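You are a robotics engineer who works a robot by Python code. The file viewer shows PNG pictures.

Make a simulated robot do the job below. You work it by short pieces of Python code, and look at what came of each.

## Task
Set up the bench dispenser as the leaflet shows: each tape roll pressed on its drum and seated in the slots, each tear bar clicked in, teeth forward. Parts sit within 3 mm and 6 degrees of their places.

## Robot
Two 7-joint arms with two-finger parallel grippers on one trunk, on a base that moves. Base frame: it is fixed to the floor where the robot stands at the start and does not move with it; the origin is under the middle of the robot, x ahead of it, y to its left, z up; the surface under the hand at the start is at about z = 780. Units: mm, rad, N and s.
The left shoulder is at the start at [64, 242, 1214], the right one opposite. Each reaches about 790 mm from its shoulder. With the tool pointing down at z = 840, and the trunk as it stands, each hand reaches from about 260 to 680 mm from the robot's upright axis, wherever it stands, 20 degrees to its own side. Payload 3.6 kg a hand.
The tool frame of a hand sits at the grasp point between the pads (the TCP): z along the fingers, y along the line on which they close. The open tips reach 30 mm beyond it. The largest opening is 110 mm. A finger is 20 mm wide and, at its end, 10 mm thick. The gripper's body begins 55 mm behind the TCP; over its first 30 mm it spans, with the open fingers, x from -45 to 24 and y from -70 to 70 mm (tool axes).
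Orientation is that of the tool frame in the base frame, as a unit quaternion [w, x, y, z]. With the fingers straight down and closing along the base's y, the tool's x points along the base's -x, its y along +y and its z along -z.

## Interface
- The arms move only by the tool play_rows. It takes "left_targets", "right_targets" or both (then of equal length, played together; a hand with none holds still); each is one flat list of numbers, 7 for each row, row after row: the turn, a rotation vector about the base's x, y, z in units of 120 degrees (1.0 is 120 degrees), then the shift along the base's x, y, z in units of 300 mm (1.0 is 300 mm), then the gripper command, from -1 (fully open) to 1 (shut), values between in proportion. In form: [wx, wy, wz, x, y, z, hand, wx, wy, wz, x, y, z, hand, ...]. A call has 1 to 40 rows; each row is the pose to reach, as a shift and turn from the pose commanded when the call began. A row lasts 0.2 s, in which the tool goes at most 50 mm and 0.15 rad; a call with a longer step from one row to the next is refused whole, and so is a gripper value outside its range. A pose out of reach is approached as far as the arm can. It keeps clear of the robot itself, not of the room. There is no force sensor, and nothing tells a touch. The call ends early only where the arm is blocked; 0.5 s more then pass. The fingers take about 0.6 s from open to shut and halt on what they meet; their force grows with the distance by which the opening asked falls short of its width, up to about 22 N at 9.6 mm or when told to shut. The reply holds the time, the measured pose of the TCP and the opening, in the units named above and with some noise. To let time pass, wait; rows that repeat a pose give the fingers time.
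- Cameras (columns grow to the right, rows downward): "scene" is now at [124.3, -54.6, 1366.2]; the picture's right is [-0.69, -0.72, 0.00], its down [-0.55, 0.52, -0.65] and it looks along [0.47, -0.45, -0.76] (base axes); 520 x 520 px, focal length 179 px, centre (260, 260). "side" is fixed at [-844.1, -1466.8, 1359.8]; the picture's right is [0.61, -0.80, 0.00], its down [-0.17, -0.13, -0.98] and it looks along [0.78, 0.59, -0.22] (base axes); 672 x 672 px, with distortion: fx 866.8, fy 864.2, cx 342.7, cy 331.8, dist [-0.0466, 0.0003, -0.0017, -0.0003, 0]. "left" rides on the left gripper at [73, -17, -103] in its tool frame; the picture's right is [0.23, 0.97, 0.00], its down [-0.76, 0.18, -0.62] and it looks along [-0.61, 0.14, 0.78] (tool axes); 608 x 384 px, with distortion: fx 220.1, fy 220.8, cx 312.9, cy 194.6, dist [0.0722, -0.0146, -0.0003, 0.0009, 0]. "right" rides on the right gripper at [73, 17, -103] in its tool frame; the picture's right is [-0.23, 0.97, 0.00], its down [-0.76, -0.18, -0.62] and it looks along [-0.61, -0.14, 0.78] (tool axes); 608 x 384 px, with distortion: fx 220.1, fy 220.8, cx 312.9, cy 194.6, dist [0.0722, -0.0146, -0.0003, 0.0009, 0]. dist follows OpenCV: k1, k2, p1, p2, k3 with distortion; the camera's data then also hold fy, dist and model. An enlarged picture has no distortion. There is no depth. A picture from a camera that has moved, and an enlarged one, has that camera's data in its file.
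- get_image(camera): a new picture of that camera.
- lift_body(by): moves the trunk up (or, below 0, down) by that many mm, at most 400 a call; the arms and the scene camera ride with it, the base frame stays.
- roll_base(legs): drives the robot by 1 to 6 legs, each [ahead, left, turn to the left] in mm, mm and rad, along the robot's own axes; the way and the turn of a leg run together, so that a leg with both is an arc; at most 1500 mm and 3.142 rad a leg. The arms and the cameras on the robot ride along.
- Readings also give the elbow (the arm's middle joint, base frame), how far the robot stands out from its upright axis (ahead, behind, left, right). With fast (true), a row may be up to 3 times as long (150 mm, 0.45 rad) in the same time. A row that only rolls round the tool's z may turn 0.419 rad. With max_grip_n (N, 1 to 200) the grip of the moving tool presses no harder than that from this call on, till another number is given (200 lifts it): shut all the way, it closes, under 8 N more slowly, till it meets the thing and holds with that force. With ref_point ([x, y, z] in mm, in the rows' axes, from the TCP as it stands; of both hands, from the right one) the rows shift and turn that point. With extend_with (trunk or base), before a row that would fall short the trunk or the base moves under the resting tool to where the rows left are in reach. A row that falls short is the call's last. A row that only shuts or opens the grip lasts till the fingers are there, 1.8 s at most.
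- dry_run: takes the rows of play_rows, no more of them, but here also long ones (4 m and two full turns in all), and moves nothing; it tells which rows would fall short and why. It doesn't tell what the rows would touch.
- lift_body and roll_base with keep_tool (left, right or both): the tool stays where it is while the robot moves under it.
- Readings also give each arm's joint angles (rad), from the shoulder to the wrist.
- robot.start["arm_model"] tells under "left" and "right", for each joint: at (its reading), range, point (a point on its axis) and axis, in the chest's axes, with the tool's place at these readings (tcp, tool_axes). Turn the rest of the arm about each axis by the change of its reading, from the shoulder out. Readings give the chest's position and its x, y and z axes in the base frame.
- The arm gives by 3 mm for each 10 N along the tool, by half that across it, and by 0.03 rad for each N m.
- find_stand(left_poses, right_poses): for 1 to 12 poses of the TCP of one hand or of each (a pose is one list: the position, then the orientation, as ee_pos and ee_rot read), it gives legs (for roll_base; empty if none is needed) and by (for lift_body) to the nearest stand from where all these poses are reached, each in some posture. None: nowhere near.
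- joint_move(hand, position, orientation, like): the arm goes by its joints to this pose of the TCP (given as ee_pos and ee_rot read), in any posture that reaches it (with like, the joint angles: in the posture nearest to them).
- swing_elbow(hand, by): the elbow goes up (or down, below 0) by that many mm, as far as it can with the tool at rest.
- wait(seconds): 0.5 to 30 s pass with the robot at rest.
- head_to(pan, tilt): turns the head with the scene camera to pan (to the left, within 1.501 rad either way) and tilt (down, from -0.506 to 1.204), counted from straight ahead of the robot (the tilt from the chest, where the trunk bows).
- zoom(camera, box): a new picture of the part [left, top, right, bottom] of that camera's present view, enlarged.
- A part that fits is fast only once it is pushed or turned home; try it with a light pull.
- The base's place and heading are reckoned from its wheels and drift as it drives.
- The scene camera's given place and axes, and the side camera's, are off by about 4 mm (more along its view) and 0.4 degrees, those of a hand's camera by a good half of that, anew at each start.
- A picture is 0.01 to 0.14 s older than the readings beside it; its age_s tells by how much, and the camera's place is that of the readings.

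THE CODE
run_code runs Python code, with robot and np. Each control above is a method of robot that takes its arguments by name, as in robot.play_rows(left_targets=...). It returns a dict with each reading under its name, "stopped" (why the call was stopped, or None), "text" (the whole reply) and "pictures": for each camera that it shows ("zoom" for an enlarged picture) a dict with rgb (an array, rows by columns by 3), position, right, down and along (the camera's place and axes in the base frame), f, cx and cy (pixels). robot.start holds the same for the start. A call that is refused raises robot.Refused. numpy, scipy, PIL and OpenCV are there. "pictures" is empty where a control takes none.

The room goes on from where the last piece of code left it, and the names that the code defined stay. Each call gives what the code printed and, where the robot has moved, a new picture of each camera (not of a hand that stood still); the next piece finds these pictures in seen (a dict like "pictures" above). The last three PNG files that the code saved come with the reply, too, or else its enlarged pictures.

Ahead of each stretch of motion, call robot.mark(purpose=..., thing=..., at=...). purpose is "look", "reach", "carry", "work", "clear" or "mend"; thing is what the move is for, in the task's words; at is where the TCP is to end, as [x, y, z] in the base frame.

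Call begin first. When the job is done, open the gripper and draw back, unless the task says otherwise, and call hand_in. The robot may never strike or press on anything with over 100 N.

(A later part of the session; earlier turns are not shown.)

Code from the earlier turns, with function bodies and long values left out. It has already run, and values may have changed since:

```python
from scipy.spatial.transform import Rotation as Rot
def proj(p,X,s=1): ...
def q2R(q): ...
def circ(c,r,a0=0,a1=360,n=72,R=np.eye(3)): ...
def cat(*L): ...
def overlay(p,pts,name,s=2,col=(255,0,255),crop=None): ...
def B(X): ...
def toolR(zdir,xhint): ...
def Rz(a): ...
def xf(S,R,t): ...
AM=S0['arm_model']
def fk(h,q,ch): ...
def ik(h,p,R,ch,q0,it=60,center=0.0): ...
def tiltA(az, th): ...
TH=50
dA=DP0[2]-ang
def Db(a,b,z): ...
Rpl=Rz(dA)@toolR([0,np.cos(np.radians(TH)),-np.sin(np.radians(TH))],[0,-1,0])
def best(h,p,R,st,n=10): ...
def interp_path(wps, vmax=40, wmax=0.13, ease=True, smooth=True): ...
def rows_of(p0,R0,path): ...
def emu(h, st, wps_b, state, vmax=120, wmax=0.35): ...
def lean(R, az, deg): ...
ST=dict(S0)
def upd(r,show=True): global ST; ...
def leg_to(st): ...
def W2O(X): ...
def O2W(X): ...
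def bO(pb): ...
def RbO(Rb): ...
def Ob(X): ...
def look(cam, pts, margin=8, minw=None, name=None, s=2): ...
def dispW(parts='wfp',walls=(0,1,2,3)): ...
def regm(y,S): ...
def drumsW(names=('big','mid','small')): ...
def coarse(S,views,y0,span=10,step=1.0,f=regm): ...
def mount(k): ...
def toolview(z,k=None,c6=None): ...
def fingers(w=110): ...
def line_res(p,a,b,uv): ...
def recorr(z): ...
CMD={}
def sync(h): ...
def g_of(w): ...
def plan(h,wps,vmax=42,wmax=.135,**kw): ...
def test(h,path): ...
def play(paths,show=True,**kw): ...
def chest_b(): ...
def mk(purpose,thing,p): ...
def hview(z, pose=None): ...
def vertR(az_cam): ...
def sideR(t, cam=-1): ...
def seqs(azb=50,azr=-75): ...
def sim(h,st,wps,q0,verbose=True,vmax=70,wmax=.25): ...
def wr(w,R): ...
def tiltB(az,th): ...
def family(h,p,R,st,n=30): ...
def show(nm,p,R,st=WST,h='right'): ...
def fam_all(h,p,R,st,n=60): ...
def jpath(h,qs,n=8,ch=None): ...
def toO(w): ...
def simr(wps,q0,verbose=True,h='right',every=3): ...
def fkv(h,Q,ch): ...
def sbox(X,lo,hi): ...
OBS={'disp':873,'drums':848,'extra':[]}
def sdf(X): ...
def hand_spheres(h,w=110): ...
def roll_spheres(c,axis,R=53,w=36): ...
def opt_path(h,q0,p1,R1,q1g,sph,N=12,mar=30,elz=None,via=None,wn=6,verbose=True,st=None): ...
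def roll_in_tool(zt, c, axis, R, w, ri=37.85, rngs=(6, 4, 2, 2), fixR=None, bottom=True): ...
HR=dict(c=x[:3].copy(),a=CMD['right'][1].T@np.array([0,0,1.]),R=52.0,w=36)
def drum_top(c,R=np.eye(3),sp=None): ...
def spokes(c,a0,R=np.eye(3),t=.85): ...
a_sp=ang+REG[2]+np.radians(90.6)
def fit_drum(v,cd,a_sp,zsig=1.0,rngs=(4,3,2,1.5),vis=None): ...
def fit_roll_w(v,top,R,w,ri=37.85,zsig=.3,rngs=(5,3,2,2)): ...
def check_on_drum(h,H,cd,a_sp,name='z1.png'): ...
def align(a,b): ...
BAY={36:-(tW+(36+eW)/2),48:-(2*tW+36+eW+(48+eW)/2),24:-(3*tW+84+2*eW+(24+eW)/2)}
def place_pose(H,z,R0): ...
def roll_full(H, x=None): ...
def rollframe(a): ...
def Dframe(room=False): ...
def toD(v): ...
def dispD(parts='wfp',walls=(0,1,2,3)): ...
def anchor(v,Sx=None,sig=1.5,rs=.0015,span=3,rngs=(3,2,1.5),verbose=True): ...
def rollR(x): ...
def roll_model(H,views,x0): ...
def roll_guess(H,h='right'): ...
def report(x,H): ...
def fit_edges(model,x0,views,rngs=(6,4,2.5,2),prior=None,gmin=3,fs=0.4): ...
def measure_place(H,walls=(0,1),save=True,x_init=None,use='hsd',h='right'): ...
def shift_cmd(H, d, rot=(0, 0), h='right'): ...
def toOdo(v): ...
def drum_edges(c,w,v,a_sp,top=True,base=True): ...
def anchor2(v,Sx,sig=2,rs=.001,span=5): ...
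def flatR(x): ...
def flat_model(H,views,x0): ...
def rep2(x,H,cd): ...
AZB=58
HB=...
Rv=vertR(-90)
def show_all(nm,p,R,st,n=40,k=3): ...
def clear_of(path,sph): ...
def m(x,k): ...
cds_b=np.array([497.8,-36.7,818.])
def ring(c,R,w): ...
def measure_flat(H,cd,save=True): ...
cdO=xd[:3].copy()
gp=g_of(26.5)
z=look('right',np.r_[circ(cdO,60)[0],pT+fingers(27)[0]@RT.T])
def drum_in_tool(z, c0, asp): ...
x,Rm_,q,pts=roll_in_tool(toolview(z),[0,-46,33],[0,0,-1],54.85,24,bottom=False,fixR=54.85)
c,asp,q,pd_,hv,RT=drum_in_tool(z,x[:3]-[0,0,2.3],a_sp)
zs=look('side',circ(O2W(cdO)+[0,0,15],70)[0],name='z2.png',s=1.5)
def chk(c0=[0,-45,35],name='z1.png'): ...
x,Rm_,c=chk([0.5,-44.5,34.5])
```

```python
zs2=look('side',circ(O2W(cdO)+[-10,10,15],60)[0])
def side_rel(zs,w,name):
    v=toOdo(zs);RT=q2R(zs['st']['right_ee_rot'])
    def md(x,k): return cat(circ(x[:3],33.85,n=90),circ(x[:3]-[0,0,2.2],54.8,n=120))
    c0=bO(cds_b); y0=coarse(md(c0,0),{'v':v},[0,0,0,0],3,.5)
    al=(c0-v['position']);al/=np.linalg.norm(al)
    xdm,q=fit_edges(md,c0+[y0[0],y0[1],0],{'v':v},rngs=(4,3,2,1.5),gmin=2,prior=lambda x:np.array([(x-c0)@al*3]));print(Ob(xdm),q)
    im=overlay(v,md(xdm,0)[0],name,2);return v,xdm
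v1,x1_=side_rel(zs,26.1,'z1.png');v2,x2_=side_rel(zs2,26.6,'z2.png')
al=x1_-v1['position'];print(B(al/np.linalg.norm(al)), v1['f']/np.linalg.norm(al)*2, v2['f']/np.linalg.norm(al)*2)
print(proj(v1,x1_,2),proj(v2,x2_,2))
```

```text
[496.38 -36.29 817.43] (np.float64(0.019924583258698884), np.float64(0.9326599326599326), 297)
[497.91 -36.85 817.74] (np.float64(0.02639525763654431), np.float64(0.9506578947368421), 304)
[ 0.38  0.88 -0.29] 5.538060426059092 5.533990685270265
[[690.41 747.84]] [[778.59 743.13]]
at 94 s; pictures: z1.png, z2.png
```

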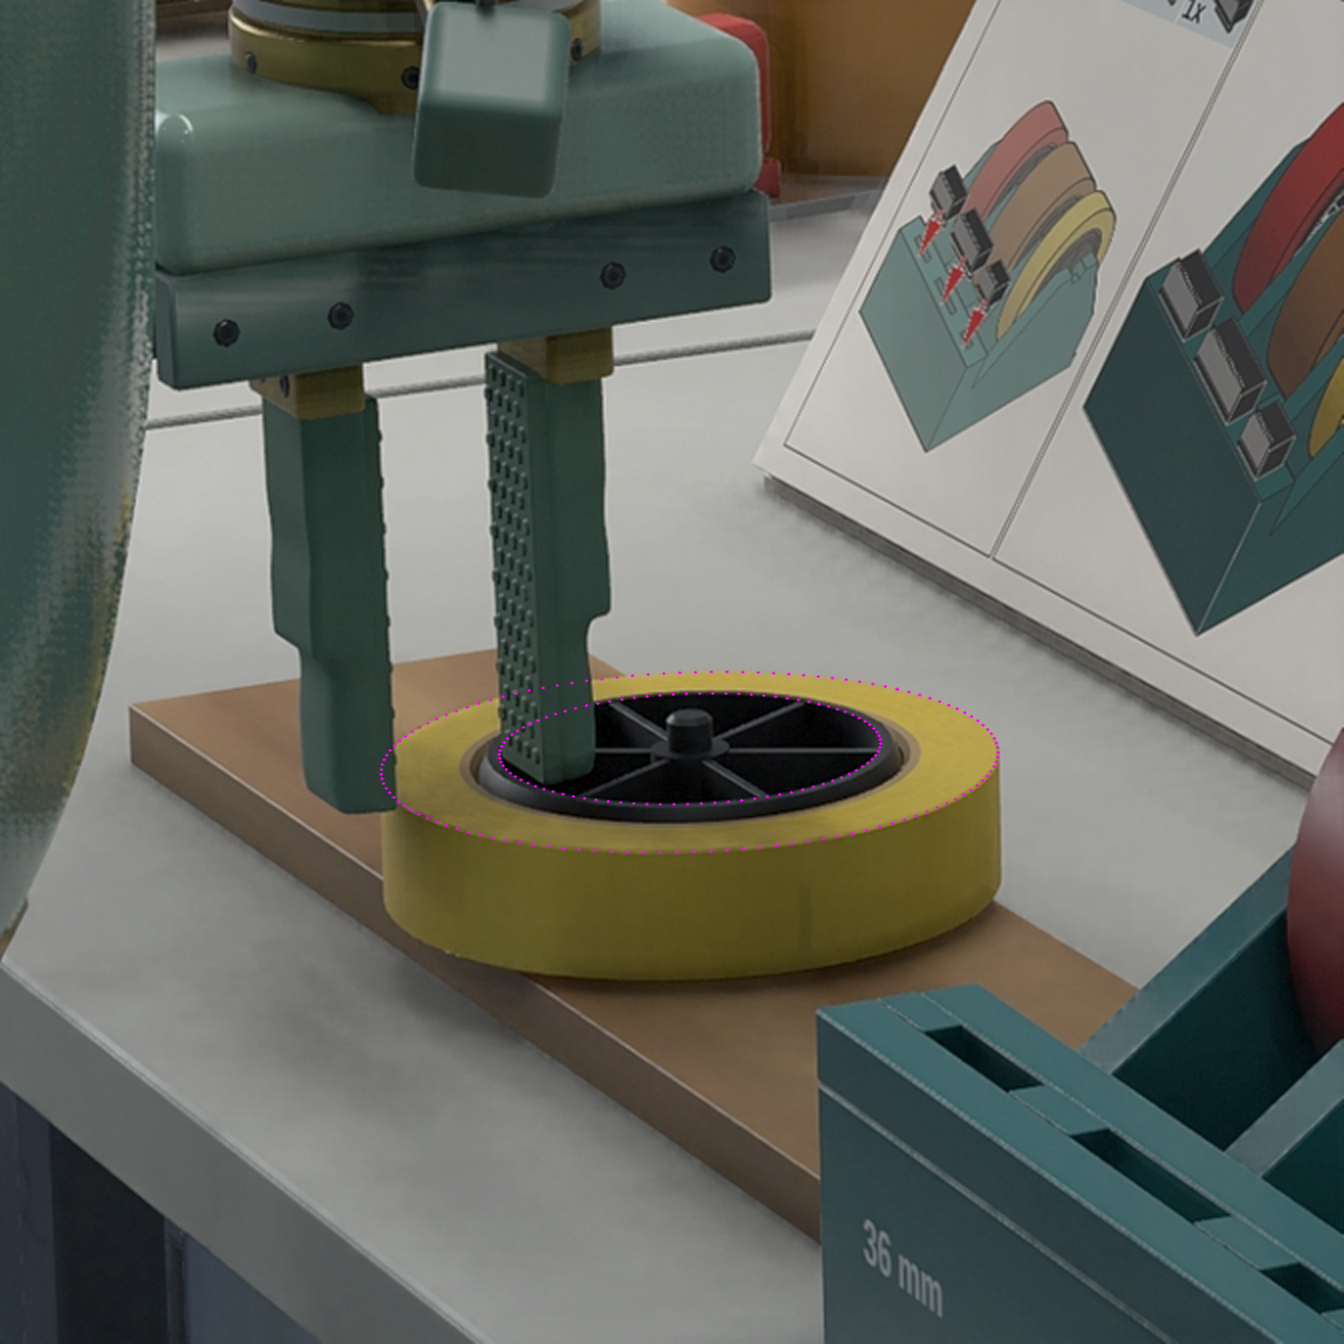

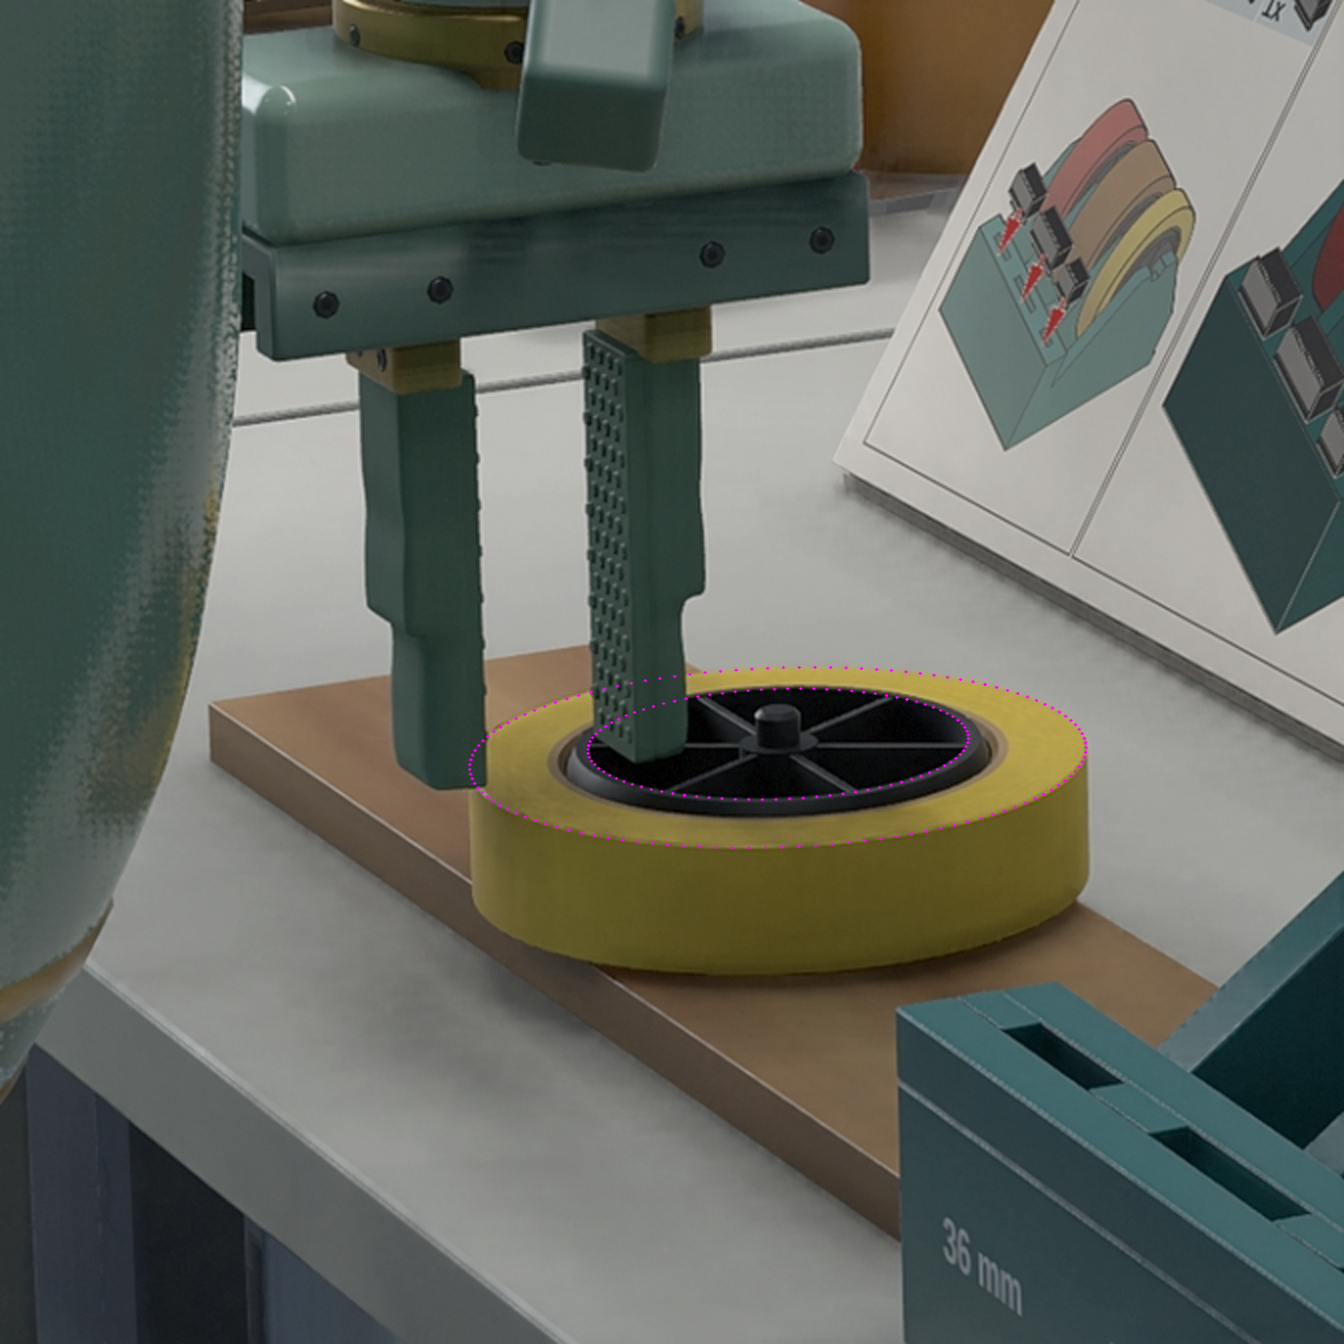

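```python
mk('reach','yellow tape roll on its drum',bO([454.3,-35.3,837]))
path=[(bO([454.3,-35.3,851.0]),RbO(Rv),gp),(bO([454.3,-35.3,848.0]),RbO(Rv),gp),(bO([454.3,-35.3,844.5]),RbO(Rv),gp)]
r=play({'right':path})
x,Rm_,c=chk([0,-44.5,30])
if c[2]<30.3:
    r=play({'right':[(bO([454.3,-35.3,840.0]),RbO(Rv),gp),(bO([454.3,-35.3,837.3]),RbO(Rv),gp)]})
    x,Rm_,c=chk([0,-44.5,21])
```

```text
right rows 3 t 94.5 at [452.62 -37.38 849.1 ] err [-1.69 -2.07  4.6 ] rot err deg [ 0.1  -0.06 -0.18] w 26.6 elbow [ 553.4  -295.25 1122.1 ] q [1.412, -0.047, -1.89, 1.71, 1.702, -1.574, 0.932] chest z 1217.0
roll top [ -0.18 -44.1   32.46   0.03   0.01  54.85  38.15] (np.float64(0.005695055703274221), np.float64(0.935064935064935), 385) [1.82 0.58]
drum [ -1.45 -43.91  32.25] 66.59750715416918 (np.float64(0.057781812645014696), np.float64(0.9577464788732394), 284)
at 94 s; pictures: scene, side, z1.png
```

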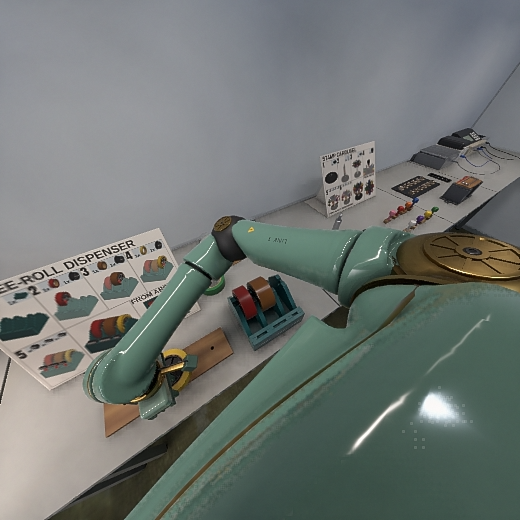

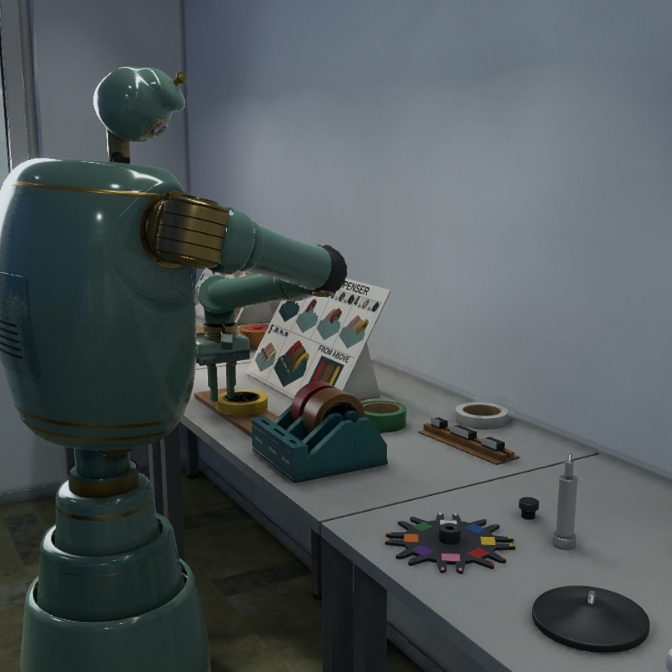

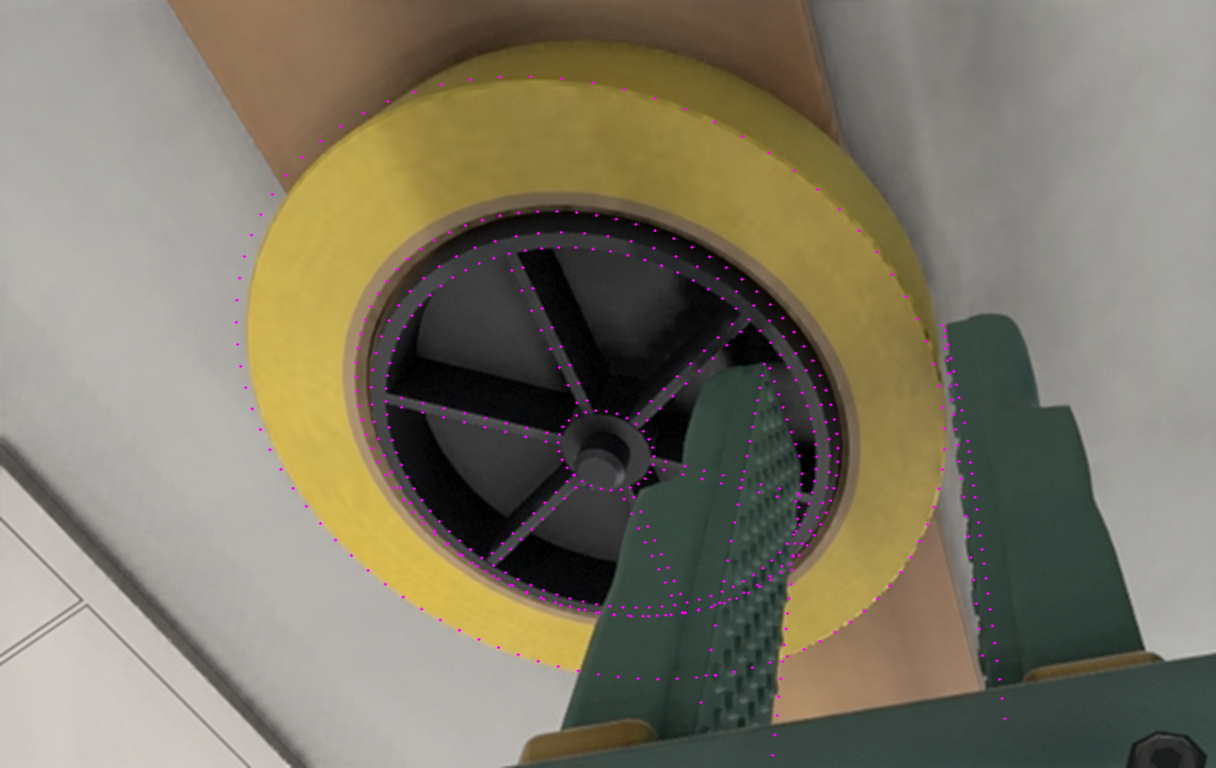

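```python
print(Rpl,HR,HB,TH,AZB)
for n in ['q1','q2','q3','q5','q6','q7','q8']:
    print(n,np.round(globals()[n],2) if not isinstance(globals()[n],tuple) else 'tuple')
print([robot.get_image(camera='left').get('left_gripper_width') for i in range(3)], ST['left_gripper_width'])
Ryu=Rz(dA)@toolR([0,1,0],[0,0,1])
pc_=Db(125.1,BAY[24]-12-8,852.4+20)
ch=chest_b();rs=np.random.RandomState(0);rg=np.array(AM['right']['range']);L=[]
for i in range(150):
    q,e,er=ik('right',pc_,Ryu,ch,rs.uniform(rg[:,0],rg[:,1]))
    if e<.5 and er<.01: L.append(np.r_[q,fk('right',q,ch)[2][3]])
L=np.array(L);L=L[np.lexsort((L[:,9],L[:,5]>0))]
for l in L[::2]: print(l[:7].round(2),l[7:].round())
```

```text
[[-0.02 -1.    0.02]
 [-0.77  0.03  0.64]
 [-0.64  0.   -0.77]] {'c': array([ 9.32, -0.36, 11.71]), 'a': array([ 0.77,  0.  , -0.64]), 'R': 52.0, 'w': 36} {'c': array([12.96, -0.28,  8.94]), 'a': array([ 0.77,  0.01, -0.64]), 'R': 52.8, 'w': 48} 50 58
q1 [ 1.27  0.86 -1.61  1.22  0.65 -0.84 -1.48]
q2 [ 1.4   0.99 -1.58  1.49  1.88 -1.55 -0.4 ]
q3 [ 1.55 -0.27 -2.16  1.64  2.38 -2.47  1.02]
q5 [ 1.3  -0.02 -1.92  1.84  0.58 -1.33 -1.31]
q6 [ 1.23 -0.02 -1.91  1.77  0.53 -1.28 -1.37]
q7 [ 1.3   1.56 -1.64  2.25  2.09 -0.83 -0.76]
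q8 [ 1.51  0.03 -1.8   1.56  1.86 -1.59  0.67]
[None, None, None] 109.9
[-0.03  0.35  0.52  1.43  2.84 -2.42  2.4 ] [ 275. -516.  926.]
[-0.1   0.5   0.35  1.43  2.84 -2.15  2.15] [ 267. -554.  946.]
[ 0.06  1.17 -0.68  1.43 -2.84 -1.55  1.25] [ 337. -666. 1075.]
[ 0.07  1.17 -0.69  1.43 -2.84 -1.55  1.25] [ 337. -666. 1075.]
[ 0.07  1.17 -0.69  1.43 -2.84 -1.55  1.25] [ 337. -666. 1075.]
[ 0.24  1.23 -0.96  1.43 -2.72 -1.54  1.15] [ 355. -668. 1091.]
[ 0.4   1.26 -1.17  1.43 -2.64 -1.54  1.09] [ 367. -669. 1101.]
[ 0.51  1.27 -1.33  1.43 -2.58 -1.54  1.05] [ 375. -668. 1107.]
[ 0.7   1.28 -1.57  1.43 -2.49 -1.55  0.99] [ 388. -666. 1115.]
[ 0.99  1.26 -1.97  1.43 -2.35 -1.59  0.91] [ 408. -661. 1128.]
[ 1.31  1.18 -2.43  1.43 -2.13 -1.66  0.8 ] [ 439. -647. 1143.]
[ 1.37  1.14 -2.55  1.43 -2.06 -1.69  0.77] [ 449. -641. 1147.]
[ 1.37  1.14 -2.55  1.43 -2.06 -1.69  0.77] [ 449. -641. 1147.]
[ 0.03  0.27  0.62  1.43 -2.43  2.64 -2.74] [ 285. -491.  917.]
[-0.01  0.32  0.56  1.43 -2.24  2.5  -2.64] [ 278. -506.  923.]
[-0.02  0.33  0.54  1.43 -2.2   2.46 -2.61] [ 277. -511.  924.]
[-0.02  0.35  0.52  1.43 -2.16  2.43 -2.6 ] [ 275. -514.  926.]
[-0.03  0.35  0.52  1.43 -2.15  2.42 -2.59] [ 275. -515.  926.]
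[-0.04  0.38  0.49  1.43 -2.07  2.36 -2.56] [ 273. -523.  929.]
[-0.05  0.39  0.47  1.43 -2.03  2.33 -2.55] [ 272. -527.  931.]
[-0.06  0.41  0.45  1.43 -1.99  2.29 -2.54] [ 270. -532.  934.]
[-0.08  0.45  0.41  1.43 -1.91  2.23 -2.51] [ 269. -542.  939.]
[-0.13  0.57  0.27  1.43 -1.66  2.05 -2.47] [ 267. -572.  957.]
[-0.11  1.03 -0.33  1.43 -0.87  1.61 -2.65] [ 308. -653. 1044.]
[ 0.42  1.26 -1.2   1.43 -0.39  1.54 -2.96] [ 368. -669. 1102.]
[ 1.24  1.21 -2.32  1.43 -0.04  1.64  2.98] [ 430. -651. 1139.]
[ 1.25  1.2  -2.33  1.43 -0.03  1.64  2.98] [ 432. -651. 1140.]
[ 1.37  1.14 -2.55  1.43  0.05  1.69  2.89] [ 449. -641. 1147.]
[ 1.37  1.14 -2.55  1.43  0.05  1.69  2.89] [ 449. -641. 1147.]
[ 1.37  1.14 -2.55  1.43  0.05  1.69  2.89] [ 449. -641. 1147.]
at 94 s; pictures: none, as the robot has not moved
```

```python
TY=15
Rg=tiltA(-90,TY);cB=np.array([498.3,-35.2,817.2]) # drum top, commanded frame
def gpose(cB,d,zc=798.): return np.array([cB[0],cB[1]+d,zc])-Rg@np.array([10,0,31.])
pg=gpose(cB,6.5);print(pg,Rg)
HY=dict(c=Rg.T@(cB-[0,0,2.2]-pg),a=Rg.T@np.array([0,0,1.]),R=54.85,w=24);print(HY)
Rx90=Rot.from_rotvec([np.pi/2,0,0]).as_matrix()
pP,RP=place_pose(HY,934,Rx90@Rg);pS,_=place_pose(HY,852.4,RP);print(pP,pS,RP)
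qn=np.array(ST['right_joint angles'])
pre=[([456,-35,862],Rv),([497,-10,868],tiltA(-90,8)),(gpose(cB,24,815),Rg),(gpose(cB,24),Rg),(pg,Rg),(pg+[0,0,35],Rg)]
qs=simr(pre,qn,every=100)
ctr=HY['c']-HY['a']*12
sphY=hand_spheres('right',108)+[(ctr+Rg.T@np.array([42*np.cos(t),42*np.sin(t),0]),17) for t in np.arange(10)*np.pi/5]
res2={}
for fam,qg in (('q6>0',[0.57,1.56,-1.27,1.74,-0.26,1.48,0.3]),('q6<0',[1.3,1.56,-1.64,2.0,2.7,-1.2,-1.5])):
    print(fam,ik('right',pP,RP,chest_b(),qg),ik('right',pS,RP,chest_b(),qg))
    res2[fam]=opt_path('right',qs,pP,RP,qg,sphY,N=12)
zs3=look('side',np.r_[dispD('wf')[0]@Dframe(True)[0].T+Dframe(True)[1]],margin=15,name='z1.png',s=1.5)
```

```text
[498.3  -11.02 825.36] [[ 0.   -1.    0.  ]
 [-0.97 -0.   -0.26]
 [ 0.26  0.   -0.97]]
{'c': array([20.68,  0.  , 16.26]), 'a': array([ 0.26,  0.  , -0.97]), 'R': 54.85, 'w': 24}
[ 543.67 -434.54  958.18] [ 543.67 -434.54  876.58] [[-0.01 -1.    0.03]
 [-0.26  0.03  0.97]
 [-0.97 -0.   -0.26]]
[465. -31. 865.] [ 0. -0. -1.] [ 1.45 -0.07 -1.87  1.66  1.8  -1.62  0.9 ] e 0 wr [ 465.  -24. 1055.] el [ 553. -288. 1134.] lf 194 to 104
[498. -11. 860.] [ 0.  -0.3 -1. ] [ 1.47 -0.27 -1.91  1.27  2.06 -1.81  0.77] e 0 wr [ 498.   38. 1044.] el [ 527. -233. 1140.] lf 185 to 76
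q6>0 (array([ 0.6 ,  1.61, -1.24,  1.85, -0.35,  1.16,  0.54]), np.float64(3.5641053450347247e-06), np.float64(1.497218038869283e-08)) (array([ 0.54,  1.41, -1.3 ,  1.63, -0.38,  1.2 ,  0.4 ]), np.float64(9.919892141080336e-07), np.float64(4.105275621581356e-09))
[543. -70. 893.] [ 0.  -0.2 -1. ] [ 1.61  0.01 -1.91  1.57  2.   -1.65  1.05] el [ 569. -312. 1179.] d 45 to 116
[ 585. -125.  921.] [ 0.  0. -1.] [ 1.68  0.32 -1.89  1.79  1.88 -1.46  1.26] el [ 582. -406. 1202.] d 52 to 149
[ 625. -171.  939.] [ 0.1  0.3 -1. ] [ 1.66  0.62 -1.84  1.91  1.71 -1.21  1.35] el [ 564. -498. 1198.] d 33 to 172
[ 660. -210.  944.] [ 0.2  0.5 -0.9] [ 1.56  0.86 -1.77  1.95  1.56 -0.91  1.32] el [ 529. -566. 1180.] d 29 to 184
[ 688. -250.  937.] [ 0.3  0.6 -0.7] [ 1.44  1.03 -1.72  1.93  1.47 -0.59  1.26] el [ 493. -607. 1165.] d 33 to 188
[ 709. -293.  929.] [ 0.4  0.7 -0.6] [ 1.34  1.13 -1.71  1.88  1.41 -0.3   1.16] el [ 465. -631. 1157.] d 39 to 190
[ 723. -335.  925.] [ 0.5  0.7 -0.5] [ 1.3   1.21 -1.73  1.84  1.31 -0.08  1.02] el [ 445. -647. 1158.] d 31 to 191
[ 729. -373.  929.] [ 0.6  0.7 -0.4] [ 1.39  1.28 -1.88  1.82  1.08  0.1   0.83] el [ 431. -658. 1171.] d 30 to 192
[ 721. -403.  939.] [ 0.6  0.7 -0.4] [ 1.51  1.34 -2.03  1.8   0.7   0.27  0.7 ] el [ 416. -669. 1185.] d 35 to 193
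[ 691. -425.  952.] [ 0.5  0.8 -0.4] [ 1.61  1.44 -2.15  1.8   0.27  0.49  0.61] el [ 390. -682. 1194.] d 49 to 193
[ 632. -437.  962.] [ 0.3  0.9 -0.3] [ 1.66  1.55 -2.2   1.82 -0.11  0.8   0.57] el [ 356. -694. 1197.] d 19 to 192
[ 544. -435.  958.] [ 0.   1.  -0.3] [ 1.63  1.62 -2.24  1.85 -0.42  1.17  0.59] el [ 335. -699. 1196.] d 4 to 191
q6<0 (array([ 1.71,  1.62, -2.28,  1.78,  2.84, -1.26, -1.85]), np.float64(89.60834606006793), np.float64(0.5388088391323957)) (array([-0.28,  1.03, -0.05,  1.63,  2.84, -1.42, -1.51]), np.float64(0.43298094675988397), np.float64(0.002448598702400768))
[526. -49. 886.] [-0.  -0.3 -1. ] [ 1.53 -0.12 -1.87  1.41  2.11 -1.87  0.58] el [ 552. -272. 1157.] d 46 to 96
[551. -89. 912.] [-0.  -0.3 -1. ] [ 1.58  0.02 -1.83  1.53  2.16 -1.92  0.4 ] el [ 569. -314. 1173.] d 66 to 116
[ 574. -130.  937.] [-0.  -0.3 -1. ] [ 1.63  0.18 -1.79  1.64  2.19 -1.96  0.23] el [ 580. -362. 1188.] d 57 to 135
[ 591. -172.  961.] [-0.1 -0.2 -1. ] [ 1.65  0.35 -1.74  1.75  2.21 -1.97  0.08] el [ 581. -415. 1198.] d 30 to 152
[ 603. -216.  979.] [-0.1 -0.1 -1. ] [ 1.66  0.54 -1.68  1.85  2.22 -1.96 -0.06] el [ 572. -473. 1202.] d 30 to 167
[ 608. -260.  991.] [-0.1 -0.  -1. ] [ 1.63  0.74 -1.61  1.95  2.2  -1.9  -0.21] el [ 550. -532. 1198.] d 36 to 179
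[ 608. -303.  998.] [-0.1  0.1 -1. ] [ 1.58  0.94 -1.53  2.03  2.19 -1.82 -0.39] el [ 516. -585. 1193.] d 37 to 187
[ 602. -342. 1001.] [-0.1  0.2 -1. ] [ 1.52  1.13 -1.46  2.09  2.18 -1.71 -0.61] el [ 475. -629. 1191.] d 34 to 192
[ 592. -375. 1000.] [-0.1  0.3 -0.9] [ 1.45  1.3  -1.42  2.1   2.23 -1.57 -0.88] el [ 431. -661. 1193.] d 35 to 193
[ 578. -402.  993.] [-0.2  0.5 -0.9] [ 1.37  1.45 -1.43  2.05  2.38 -1.43 -1.2 ] el [ 391. -682. 1197.] d 30 to 193
[ 560. -421.  979.] [-0.2  0.7 -0.6] [ 1.25  1.55 -1.51  1.95  2.73 -1.28 -1.56] el [ 360. -693. 1202.] d 21 to 192
[ 544. -434.  958.] [ 0.   1.  -0.3] [ 1.08  1.61 -1.71  1.85  3.39 -1.16 -1.94] el [ 340. -699. 1202.] d 4 to 191
at 94 s; pictures: z1.png
```

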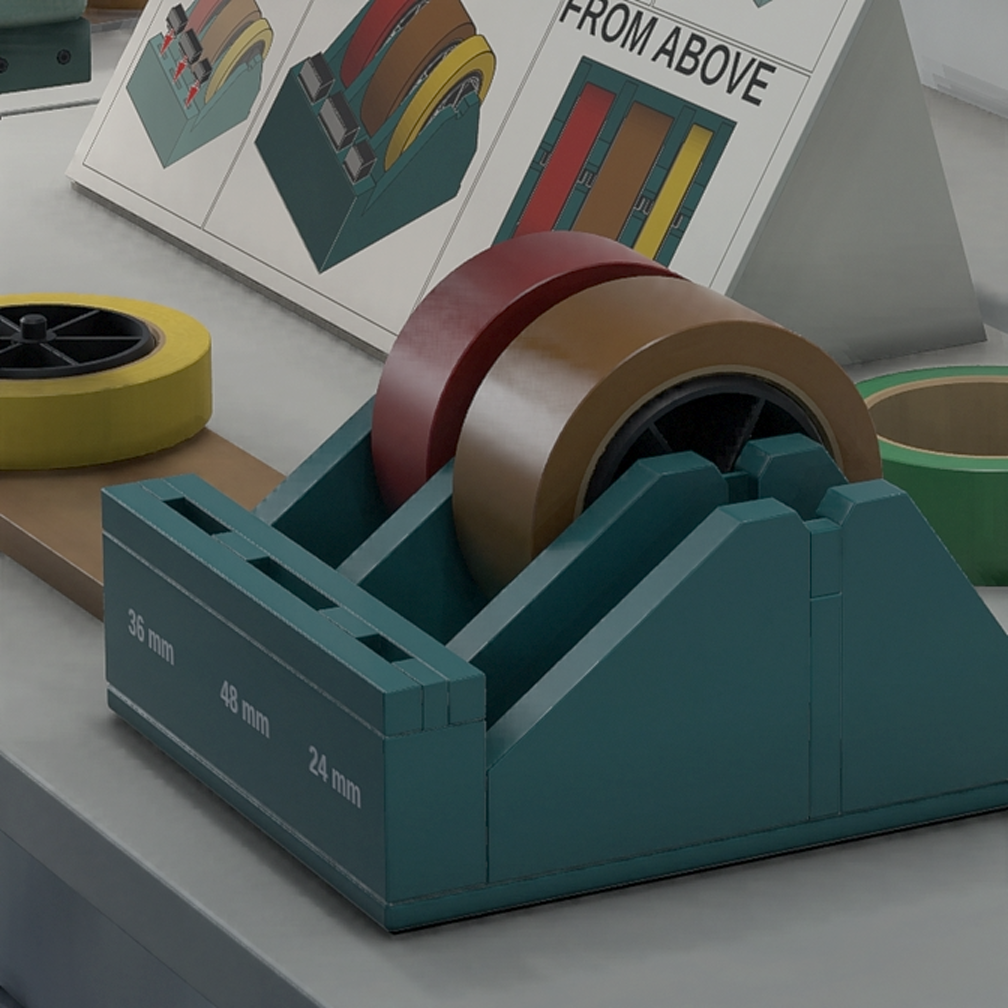

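```python
rg0=np.array(AM['right']['range']).copy()
for TYx in (20,25,30,35,40):
    Rg=tiltA(-90,TYx);pg=gpose(cB,5,800)
    H=dict(c=Rg.T@(cB-[0,0,2.2]-pg),a=Rg.T@np.array([0,0,1.]),R=54.85,w=24)
    for phi in(-15,0,15):
        pP,RP=place_pose(H,920,Rot.from_rotvec([0,np.radians(phi),0]).as_matrix()@Rx90@Rg);pS,_=place_pose(H,852.4,RP)
        o=[]
        for p_ in(pP,pS):
            q,e,er=ik('right',p_,RP,chest_b(),[1.3,1.56,-1.64,2.2,2.1,-.9,-.9]);o.append((q.round(2),round(e,1)))
        print(TYx,phi,RP[:,2].round(2),o[0],o[1])
```

```text
20 -15 [ 0.11  0.94 -0.33] (array([ 2.2 ,  1.82, -2.55,  1.94,  2.84, -1.04, -1.96]), np.float64(36.6)) (array([-0.35,  1.34, -0.27,  1.72,  2.84, -1.08, -2.18]), np.float64(43.9))
20 0 [ 0.02  0.94 -0.34] (array([ 1.98,  1.64, -2.54,  1.83,  2.84, -1.14, -1.81]), np.float64(58.6)) (array([-0.31,  1.17, -0.12,  1.69,  2.84, -1.26, -1.6 ]), np.float64(1.5))
20 15 [-0.06  0.94 -0.33] (array([ 0.95,  1.55, -1.51,  1.74,  2.84, -1.28, -1.52]), np.float64(73.9)) (array([-0.16,  1.13, -0.2 ,  1.61,  2.84, -1.43, -1.24]), np.float64(0.9))
25 -15 [ 0.13  0.9  -0.41] (array([ 2.11,  1.83, -2.55,  2.  ,  2.84, -0.96, -1.88]), np.float64(7.3)) (array([ 0.44,  1.52, -1.2 ,  1.78,  2.84, -0.92, -2.4 ]), np.float64(65.3))
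25 0 [ 0.02  0.91 -0.42] (array([ 2.1 ,  1.7 , -2.55,  1.92,  2.84, -1.06, -1.64]), np.float64(13.7)) (array([-0.11,  1.41, -0.5 ,  1.75,  2.84, -1.04, -1.83]), np.float64(26.2))
25 15 [-0.09  0.91 -0.41] (array([ 1.16,  1.56, -1.68,  1.81,  2.84, -1.2 , -1.44]), np.float64(48.4)) (array([-0.05,  1.28, -0.42,  1.66,  2.84, -1.28, -1.33]), np.float64(6.0))
30 -15 [ 0.15  0.86 -0.48] (array([ 1.73,  1.77, -2.24,  2.07,  2.84, -0.81, -1.91]), np.float64(0.5)) (array([ 1.07,  1.56, -1.83,  1.88,  2.84, -0.75, -2.4 ]), np.float64(44.1))
30 0 [ 0.02  0.87 -0.5 ] (array([ 1.59,  1.67, -2.07,  1.98,  2.84, -0.97, -1.61]), np.float64(9.0)) (array([ 0.62,  1.51, -1.3 ,  1.82,  2.84, -0.9 , -1.89]), np.float64(26.2))
30 15 [-0.11  0.87 -0.48] (array([ 1.26,  1.57, -1.73,  1.86,  2.84, -1.15, -1.33]), np.float64(24.4)) (array([ 0.43,  1.42, -0.99,  1.71,  2.84, -1.14, -1.43]), np.float64(15.2))
35 -15 [ 0.17  0.82 -0.55] (array([ 1.32,  1.76, -1.85,  2.13,  2.77, -0.69, -1.88]), np.float64(0.0)) (array([ 1.6 ,  1.61, -2.32,  1.98,  2.84, -0.6 , -2.25]), np.float64(14.3))
35 0 [ 0.02  0.82 -0.57] (array([ 1.26,  1.67, -1.72,  2.03,  2.78, -0.9 , -1.51]), np.float64(0.0)) (array([ 1.08,  1.54, -1.73,  1.89,  2.84, -0.8 , -1.79]), np.float64(5.7))
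35 15 [-0.13  0.82 -0.55] (array([ 1.26,  1.58, -1.69,  1.91,  2.84, -1.14, -1.2 ]), np.float64(2.9)) (array([ 0.93,  1.45, -1.52,  1.76,  2.84, -1.06, -1.4 ]), np.float64(6.0))
40 -15 [ 0.19  0.76 -0.62] (array([ 1.3 ,  1.77, -1.79,  2.2 ,  2.55, -0.63, -1.67]), np.float64(0.0)) (array([ 1.22,  1.62, -1.92,  2.05,  2.76, -0.48, -2.07]), np.float64(0.0))
40 0 [ 0.02  0.77 -0.64] (array([ 1.27,  1.68, -1.68,  2.09,  2.61, -0.89, -1.33]), np.float64(0.0)) (array([ 1.17,  1.55, -1.79,  1.95,  2.68, -0.75, -1.6 ]), np.float64(0.0))
40 15 [-0.15  0.77 -0.62] (array([ 1.28,  1.57, -1.65,  1.94,  2.73, -1.15, -1.07]), np.float64(0.0)) (array([ 1.18,  1.46, -1.74,  1.81,  2.76, -1.02, -1.29]), np.float64(0.0))
at 94 s; pictures: none, as the robot has not moved
```

```python
TY=15;Rg=tiltA(-90,TY);pg=gpose(cB,6,798)
HY=dict(c=Rg.T@(cB-[0,0,2.2]-pg),a=Rg.T@np.array([0,0,1.]),R=54.85,w=24)
pP,RP=place_pose(HY,936,Rx90@Rg);pP=pP+Rz(dA)@np.array([0,-3,0])
ctr=HY['c']-HY['a']*12
sphY=hand_spheres('right',108)+[(ctr+Rg.T@np.array([42*np.cos(t),42*np.sin(t),0]),17) for t in np.arange(10)*np.pi/5]
OBS['extra']=[([492,-378,700],[600,-270,906]),([620,-800,700],[985,-185,860])]
res2={}
for nm,via,wn in (('a',[0,.1,0,.3,-.5,.3,0],2),('b',[0,0,0,.4,-.8,0,0],4)):
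    w_,qe=opt_path('right',qs,pP,RP,[0.6,1.61,-1.24,1.85,-0.35,1.16,0.54],sphY,N=12,via=via,wn=wn,elz=1170);res2[nm]=w_
    pre2=[(pg+[0,0,35],Rg)]
    path=plan('right',toO([([470,-30,870],Rv)]+pre2+w_),vmax=45,wmax=.14)
    print(nm,test('right',path))
```

```text
[528. -21. 880.] [-0.2 -0.  -1. ] [ 1.47 -0.03 -1.79  1.38  2.07 -1.57  0.49] el [ 559. -301. 1141.] d 23 to 107
[557. -34. 902.] [-0.3  0.3 -0.9] [ 1.45  0.2  -1.7   1.5   2.06 -1.3   0.25] el [ 571. -370. 1136.] d 31 to 133
[582. -49. 926.] [-0.3  0.6 -0.8] [ 1.4   0.41 -1.63  1.62  2.02 -1.01  0.06] el [ 567. -435. 1128.] d 45 to 151
[604. -69. 952.] [-0.1  0.8 -0.6] [ 1.35  0.59 -1.6   1.76  1.93 -0.69 -0.06] el [ 552. -491. 1122.] d 39 to 164
[620. -94. 978.] [ 0.   0.9 -0.4] [ 1.32  0.74 -1.61  1.89  1.77 -0.35 -0.11] el [ 533. -536. 1123.] d 37 to 173
[ 630. -126. 1004.] [ 0.2  0.9 -0.3] [ 1.32  0.88 -1.66  2.    1.51 -0.03 -0.1 ] el [ 513. -572. 1131.] d 38 to 180
[ 632. -164. 1026.] [ 0.2  1.  -0.1] [ 1.39  1.   -1.79  2.05  1.17  0.27 -0.06] el [ 495. -601. 1150.] d 30 to 186
[ 626. -209. 1041.] [0.2 1.  0. ] [ 1.49  1.11 -1.94  2.05  0.8   0.53  0.03] el [ 474. -627. 1171.] d 30 to 190
[ 613. -260. 1045.] [0.1 1.  0. ] [ 1.59  1.23 -2.08  2.03  0.44  0.76  0.15] el [ 446. -651. 1188.] d 30 to 193
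[ 594. -315. 1032.] [0.1 1.  0. ] [ 1.67  1.36 -2.2   1.98  0.13  0.95  0.3 ] el [ 412. -672. 1196.] d 43 to 194
[ 570. -375. 1003.] [ 0.   1.  -0.1] [ 1.72  1.5  -2.28  1.92 -0.16  1.09  0.45] el [ 371. -689. 1197.] d 20 to 193
[ 544. -438.  960.] [ 0.   1.  -0.3] [ 1.74  1.63 -2.33  1.85 -0.44  1.18  0.6 ] el [ 332. -700. 1195.] d 6 to 190
a (25, 'every row is in reach')
[521. -14. 879.] [ 0.1  0.  -1. ] [ 1.49 -0.06 -1.85  1.59  1.68 -1.6   0.79] el [ 556. -290. 1145.] d 22 to 103
[541. -21. 902.] [ 0.2  0.3 -0.9] [ 1.45  0.16 -1.79  1.85  1.29 -1.4   0.79] el [ 570. -357. 1135.] d 30 to 128
[557. -35. 927.] [ 0.3  0.6 -0.8] [ 1.37  0.37 -1.74  2.02  0.9  -1.16  0.76] el [ 564. -426. 1114.] d 49 to 125
[568. -56. 954.] [ 0.3  0.8 -0.6] [ 1.26  0.57 -1.67  2.13  0.55 -0.89  0.7 ] el [ 544. -487. 1096.] d 66 to 130
[576. -85. 981.] [ 0.3  0.9 -0.4] [ 1.17  0.74 -1.6   2.18  0.26 -0.57  0.62] el [ 517. -539. 1090.] d 44 to 146
[ 579. -119. 1004.] [ 0.2  0.9 -0.2] [ 1.11  0.9  -1.52  2.18  0.04 -0.22  0.52] el [ 490. -581. 1096.] d 30 to 166
[ 579. -161. 1022.] [ 0.1  1.  -0.1] [ 1.07  1.04 -1.46  2.16 -0.1   0.12  0.42] el [ 465. -615. 1112.] d 34 to 179
[ 577. -209. 1033.] [ 0.   1.  -0.1] [ 1.07  1.18 -1.44  2.12 -0.18  0.45  0.34] el [ 441. -643. 1133.] d 41 to 186
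[ 572. -261. 1035.] [-0.   1.  -0.1] [ 1.07  1.31 -1.45  2.08 -0.23  0.73  0.32] el [ 415. -664. 1154.] d 38 to 180
[ 565. -316. 1027.] [-0.1  1.  -0.1] [ 1.06  1.43 -1.48  2.02 -0.27  0.95  0.36] el [ 386. -681. 1174.] d 45 to 179
[ 555. -375. 1004.] [-0.   1.  -0.1] [ 1.03  1.54 -1.54  1.95 -0.32  1.11  0.45] el [ 359. -693. 1192.] d 20 to 186
[ 544. -438.  960.] [ 0.   1.  -0.3] [ 0.97  1.61 -1.6   1.85 -0.38  1.18  0.55] el [ 340. -699. 1204.] d 6 to 191
b (24, 'every row is in reach')
at 94 s; pictures: scene, side
```

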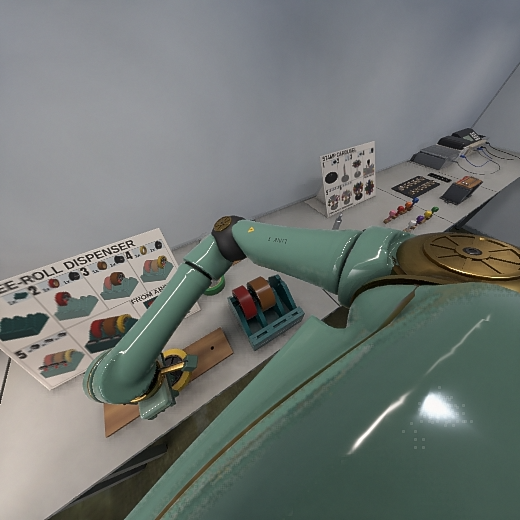

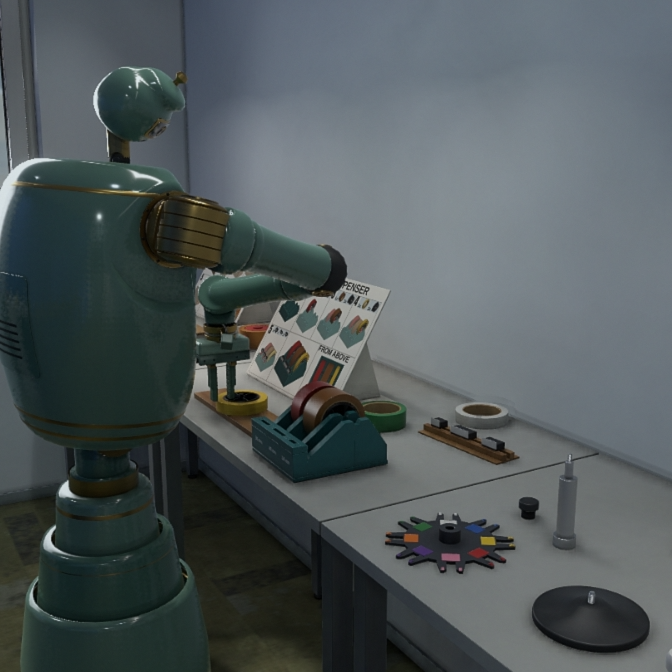

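```python
mk('reach','yellow tape roll on its drum',bO(pg))
wps=toO([([455,-35,862],Rv,gp),([474,-22,869],tiltA(-90,4),g_of(85)),([492,-2,864],tiltA(-90,10),-1.),(gpose(cB,23,822),Rg,-1.),(gpose(cB,19,799),Rg,-1.)])
path=plan('right',wps,vmax=21,wmax=.09)
for p,R,g in path: print(Ob(p).round(1),round((1-g)*55,1))
print(test('right',path))
r=play({'right':path})
def chk2(name='z1.png',c0=None,a0=None):
    RT=q2R(ST['right_ee_rot']);pT=CMD['right'][0]
    c0=RT.T@(bO(cB-[0,0,2.2])-pT) if c0 is None else c0;a0=RT.T@np.array([0,0,1.]) if a0 is None else a0
    z=look('right',np.r_[circ(pT+RT@c0,64,R=align(np.array([0,0,1.]),RT@a0))[0]]);tv=toolview(z)
    x,Rm_,q,pts=roll_in_tool(tv,c0,a0,54.85,24,bottom=False,fixR=54.85,rngs=(8,6,4,2,2));print('roll top in tool',x[:3],'axis',Rm_[:,2],q,'bench',Ob(pT+RT@x[:3]),'axis deg',B(RT@Rm_[:,2])*57.3)
    overlay(tv,np.r_[pts,fingers(ST['right_gripper_width'])[0]],name,2);return x,Rm_
x,Rm_=chk2()
```

```text
[454.5 -35.2 855.9] 26.5
[464.2 -29.  867.4] 59.9
[479.  -17.3 868.6] 91.1
[491.   -3.2 864.7] 108.0
[498.    5.2 852.1] 110.0
[498.5   3.7 833.7] 110.0
[498.3   1.5 826.4] 110.0
(7, 'every row is in reach')
right rows 7 t 96.1 at [500.03   1.15 826.4 ] err [ 1.73 -0.34  0.04] rot err deg [-0.07  0.32  0.26] w 107.6 elbow [ 513.29 -218.68 1115.8 ] q [1.374, -0.325, -1.932, 1.121, 1.991, -1.78, 0.689] chest z 1218.2
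roll top in tool [34.22  0.09 20.76] axis [ 0.32 -0.05 -0.95] (np.float64(0.005839814883721317), np.float64(0.9262899262899262), 407) bench [498.32 -36.96 815.21] axis deg [ 2.94 -3.41 57.12]
at 96 s; pictures: scene, right, side, z1.png
```

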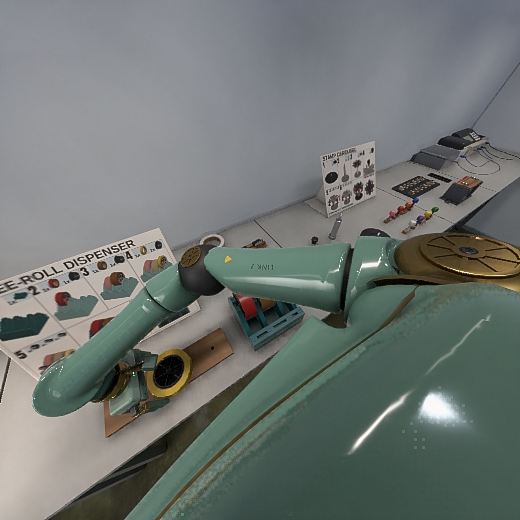

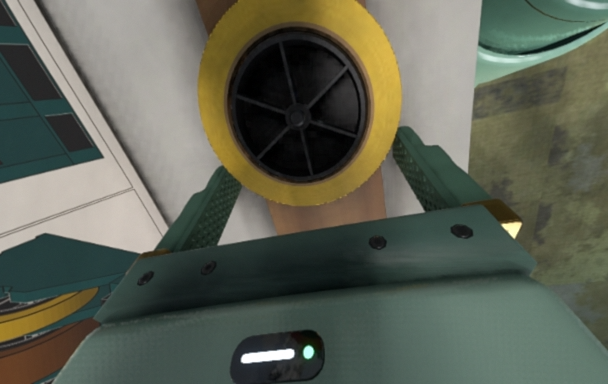

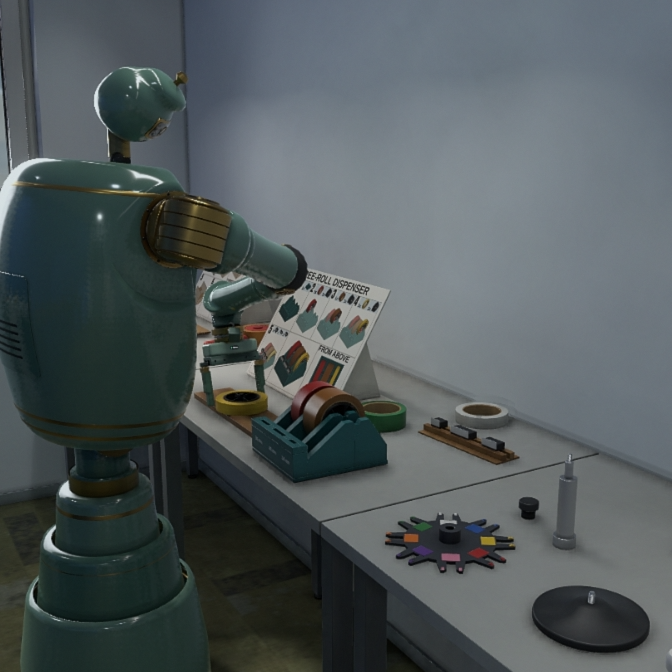

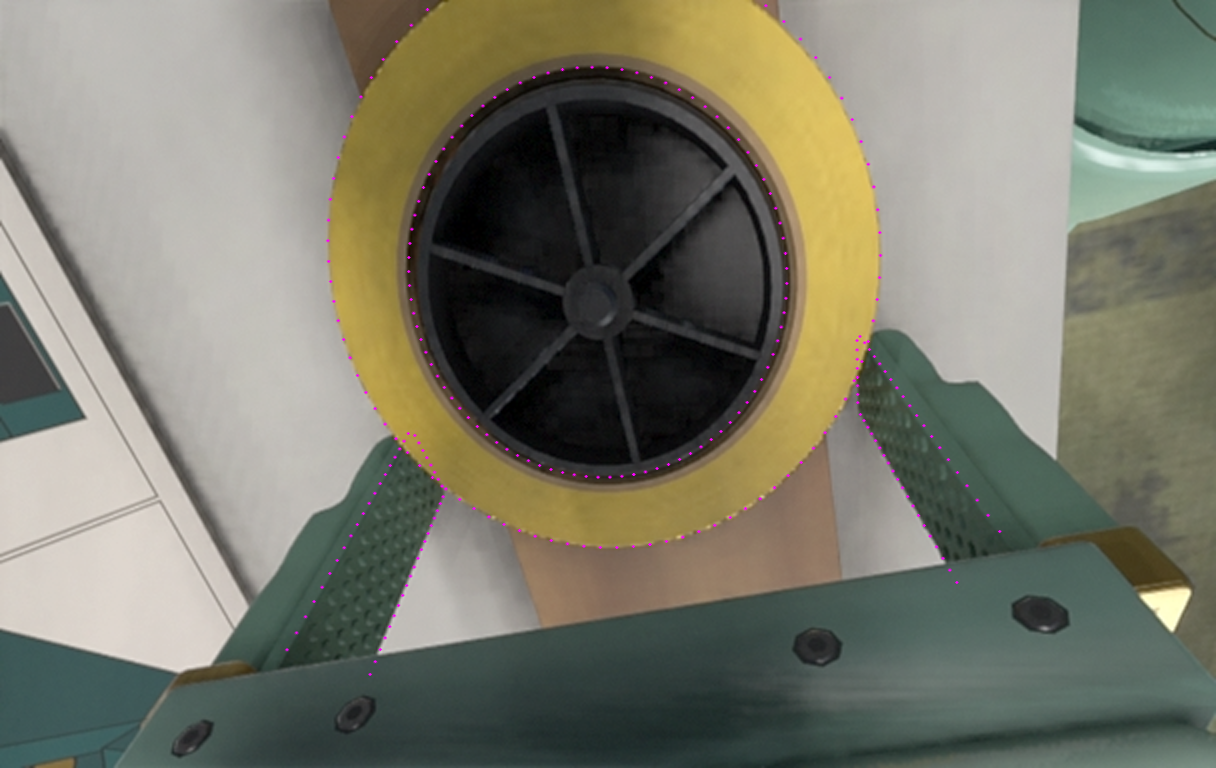

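```python
r=robot.get_image(camera='right');print({k:v for k,v in r.items() if k!='pictures'})
def roll_fixed(name='z1.png'):
    RT=q2R(ST['right_ee_rot']);pT=CMD['right'][0];c0=bO(cB-[0,0,2.2])
    z=look('right',np.r_[circ(c0,64)[0],pT+fingers(110)[0]@RT.T]);hv=hview(z)
    m=lambda x,k:cat(circ(x[:3],54.85,n=120),circ(x[:3],37.85,n=90),circ(x[:3]+[0,0,2.2],33.85,n=60),circ(x[:3]+[0,0,2.2],7.6,n=20))
    y0=coarse(m(c0,0),{'v':hv},[0,0,0,0],4,.5)
    x,q=fit_edges(m,c0+[y0[0],y0[1],0],{'v':hv},rngs=(5,4,3,2,1.5),gmin=3);print(Ob(x),'tool',RT.T@(x-pT),q)
    tv=toolview(z);mf=lambda y,k:xf(fingers(y[0]),np.eye(3),[0,y[1],0])
    y,qf=fit_edges(mf,[108.,0],{'t':tv},rngs=(4,3,2),gmin=3);print('finger fit',y,qf)
    overlay(hv,np.r_[m(x,0)[0],pT+mf(y,0)[0]@RT.T],name,2);return x
xr=roll_fixed()
```

```text
{'stopped': None, 'text': 'taken', 'taken': ''}
[497.3  -35.27 814.21] tool [32.32  1.09 21.29] (np.float64(0.19372025127535242), np.float64(0.9651741293532339), 201)
finger fit [107.48  -0.01] (np.float64(0.48520669493810265), np.float64(0.7948717948717948), 78)
at 96 s; pictures: z1.png
```

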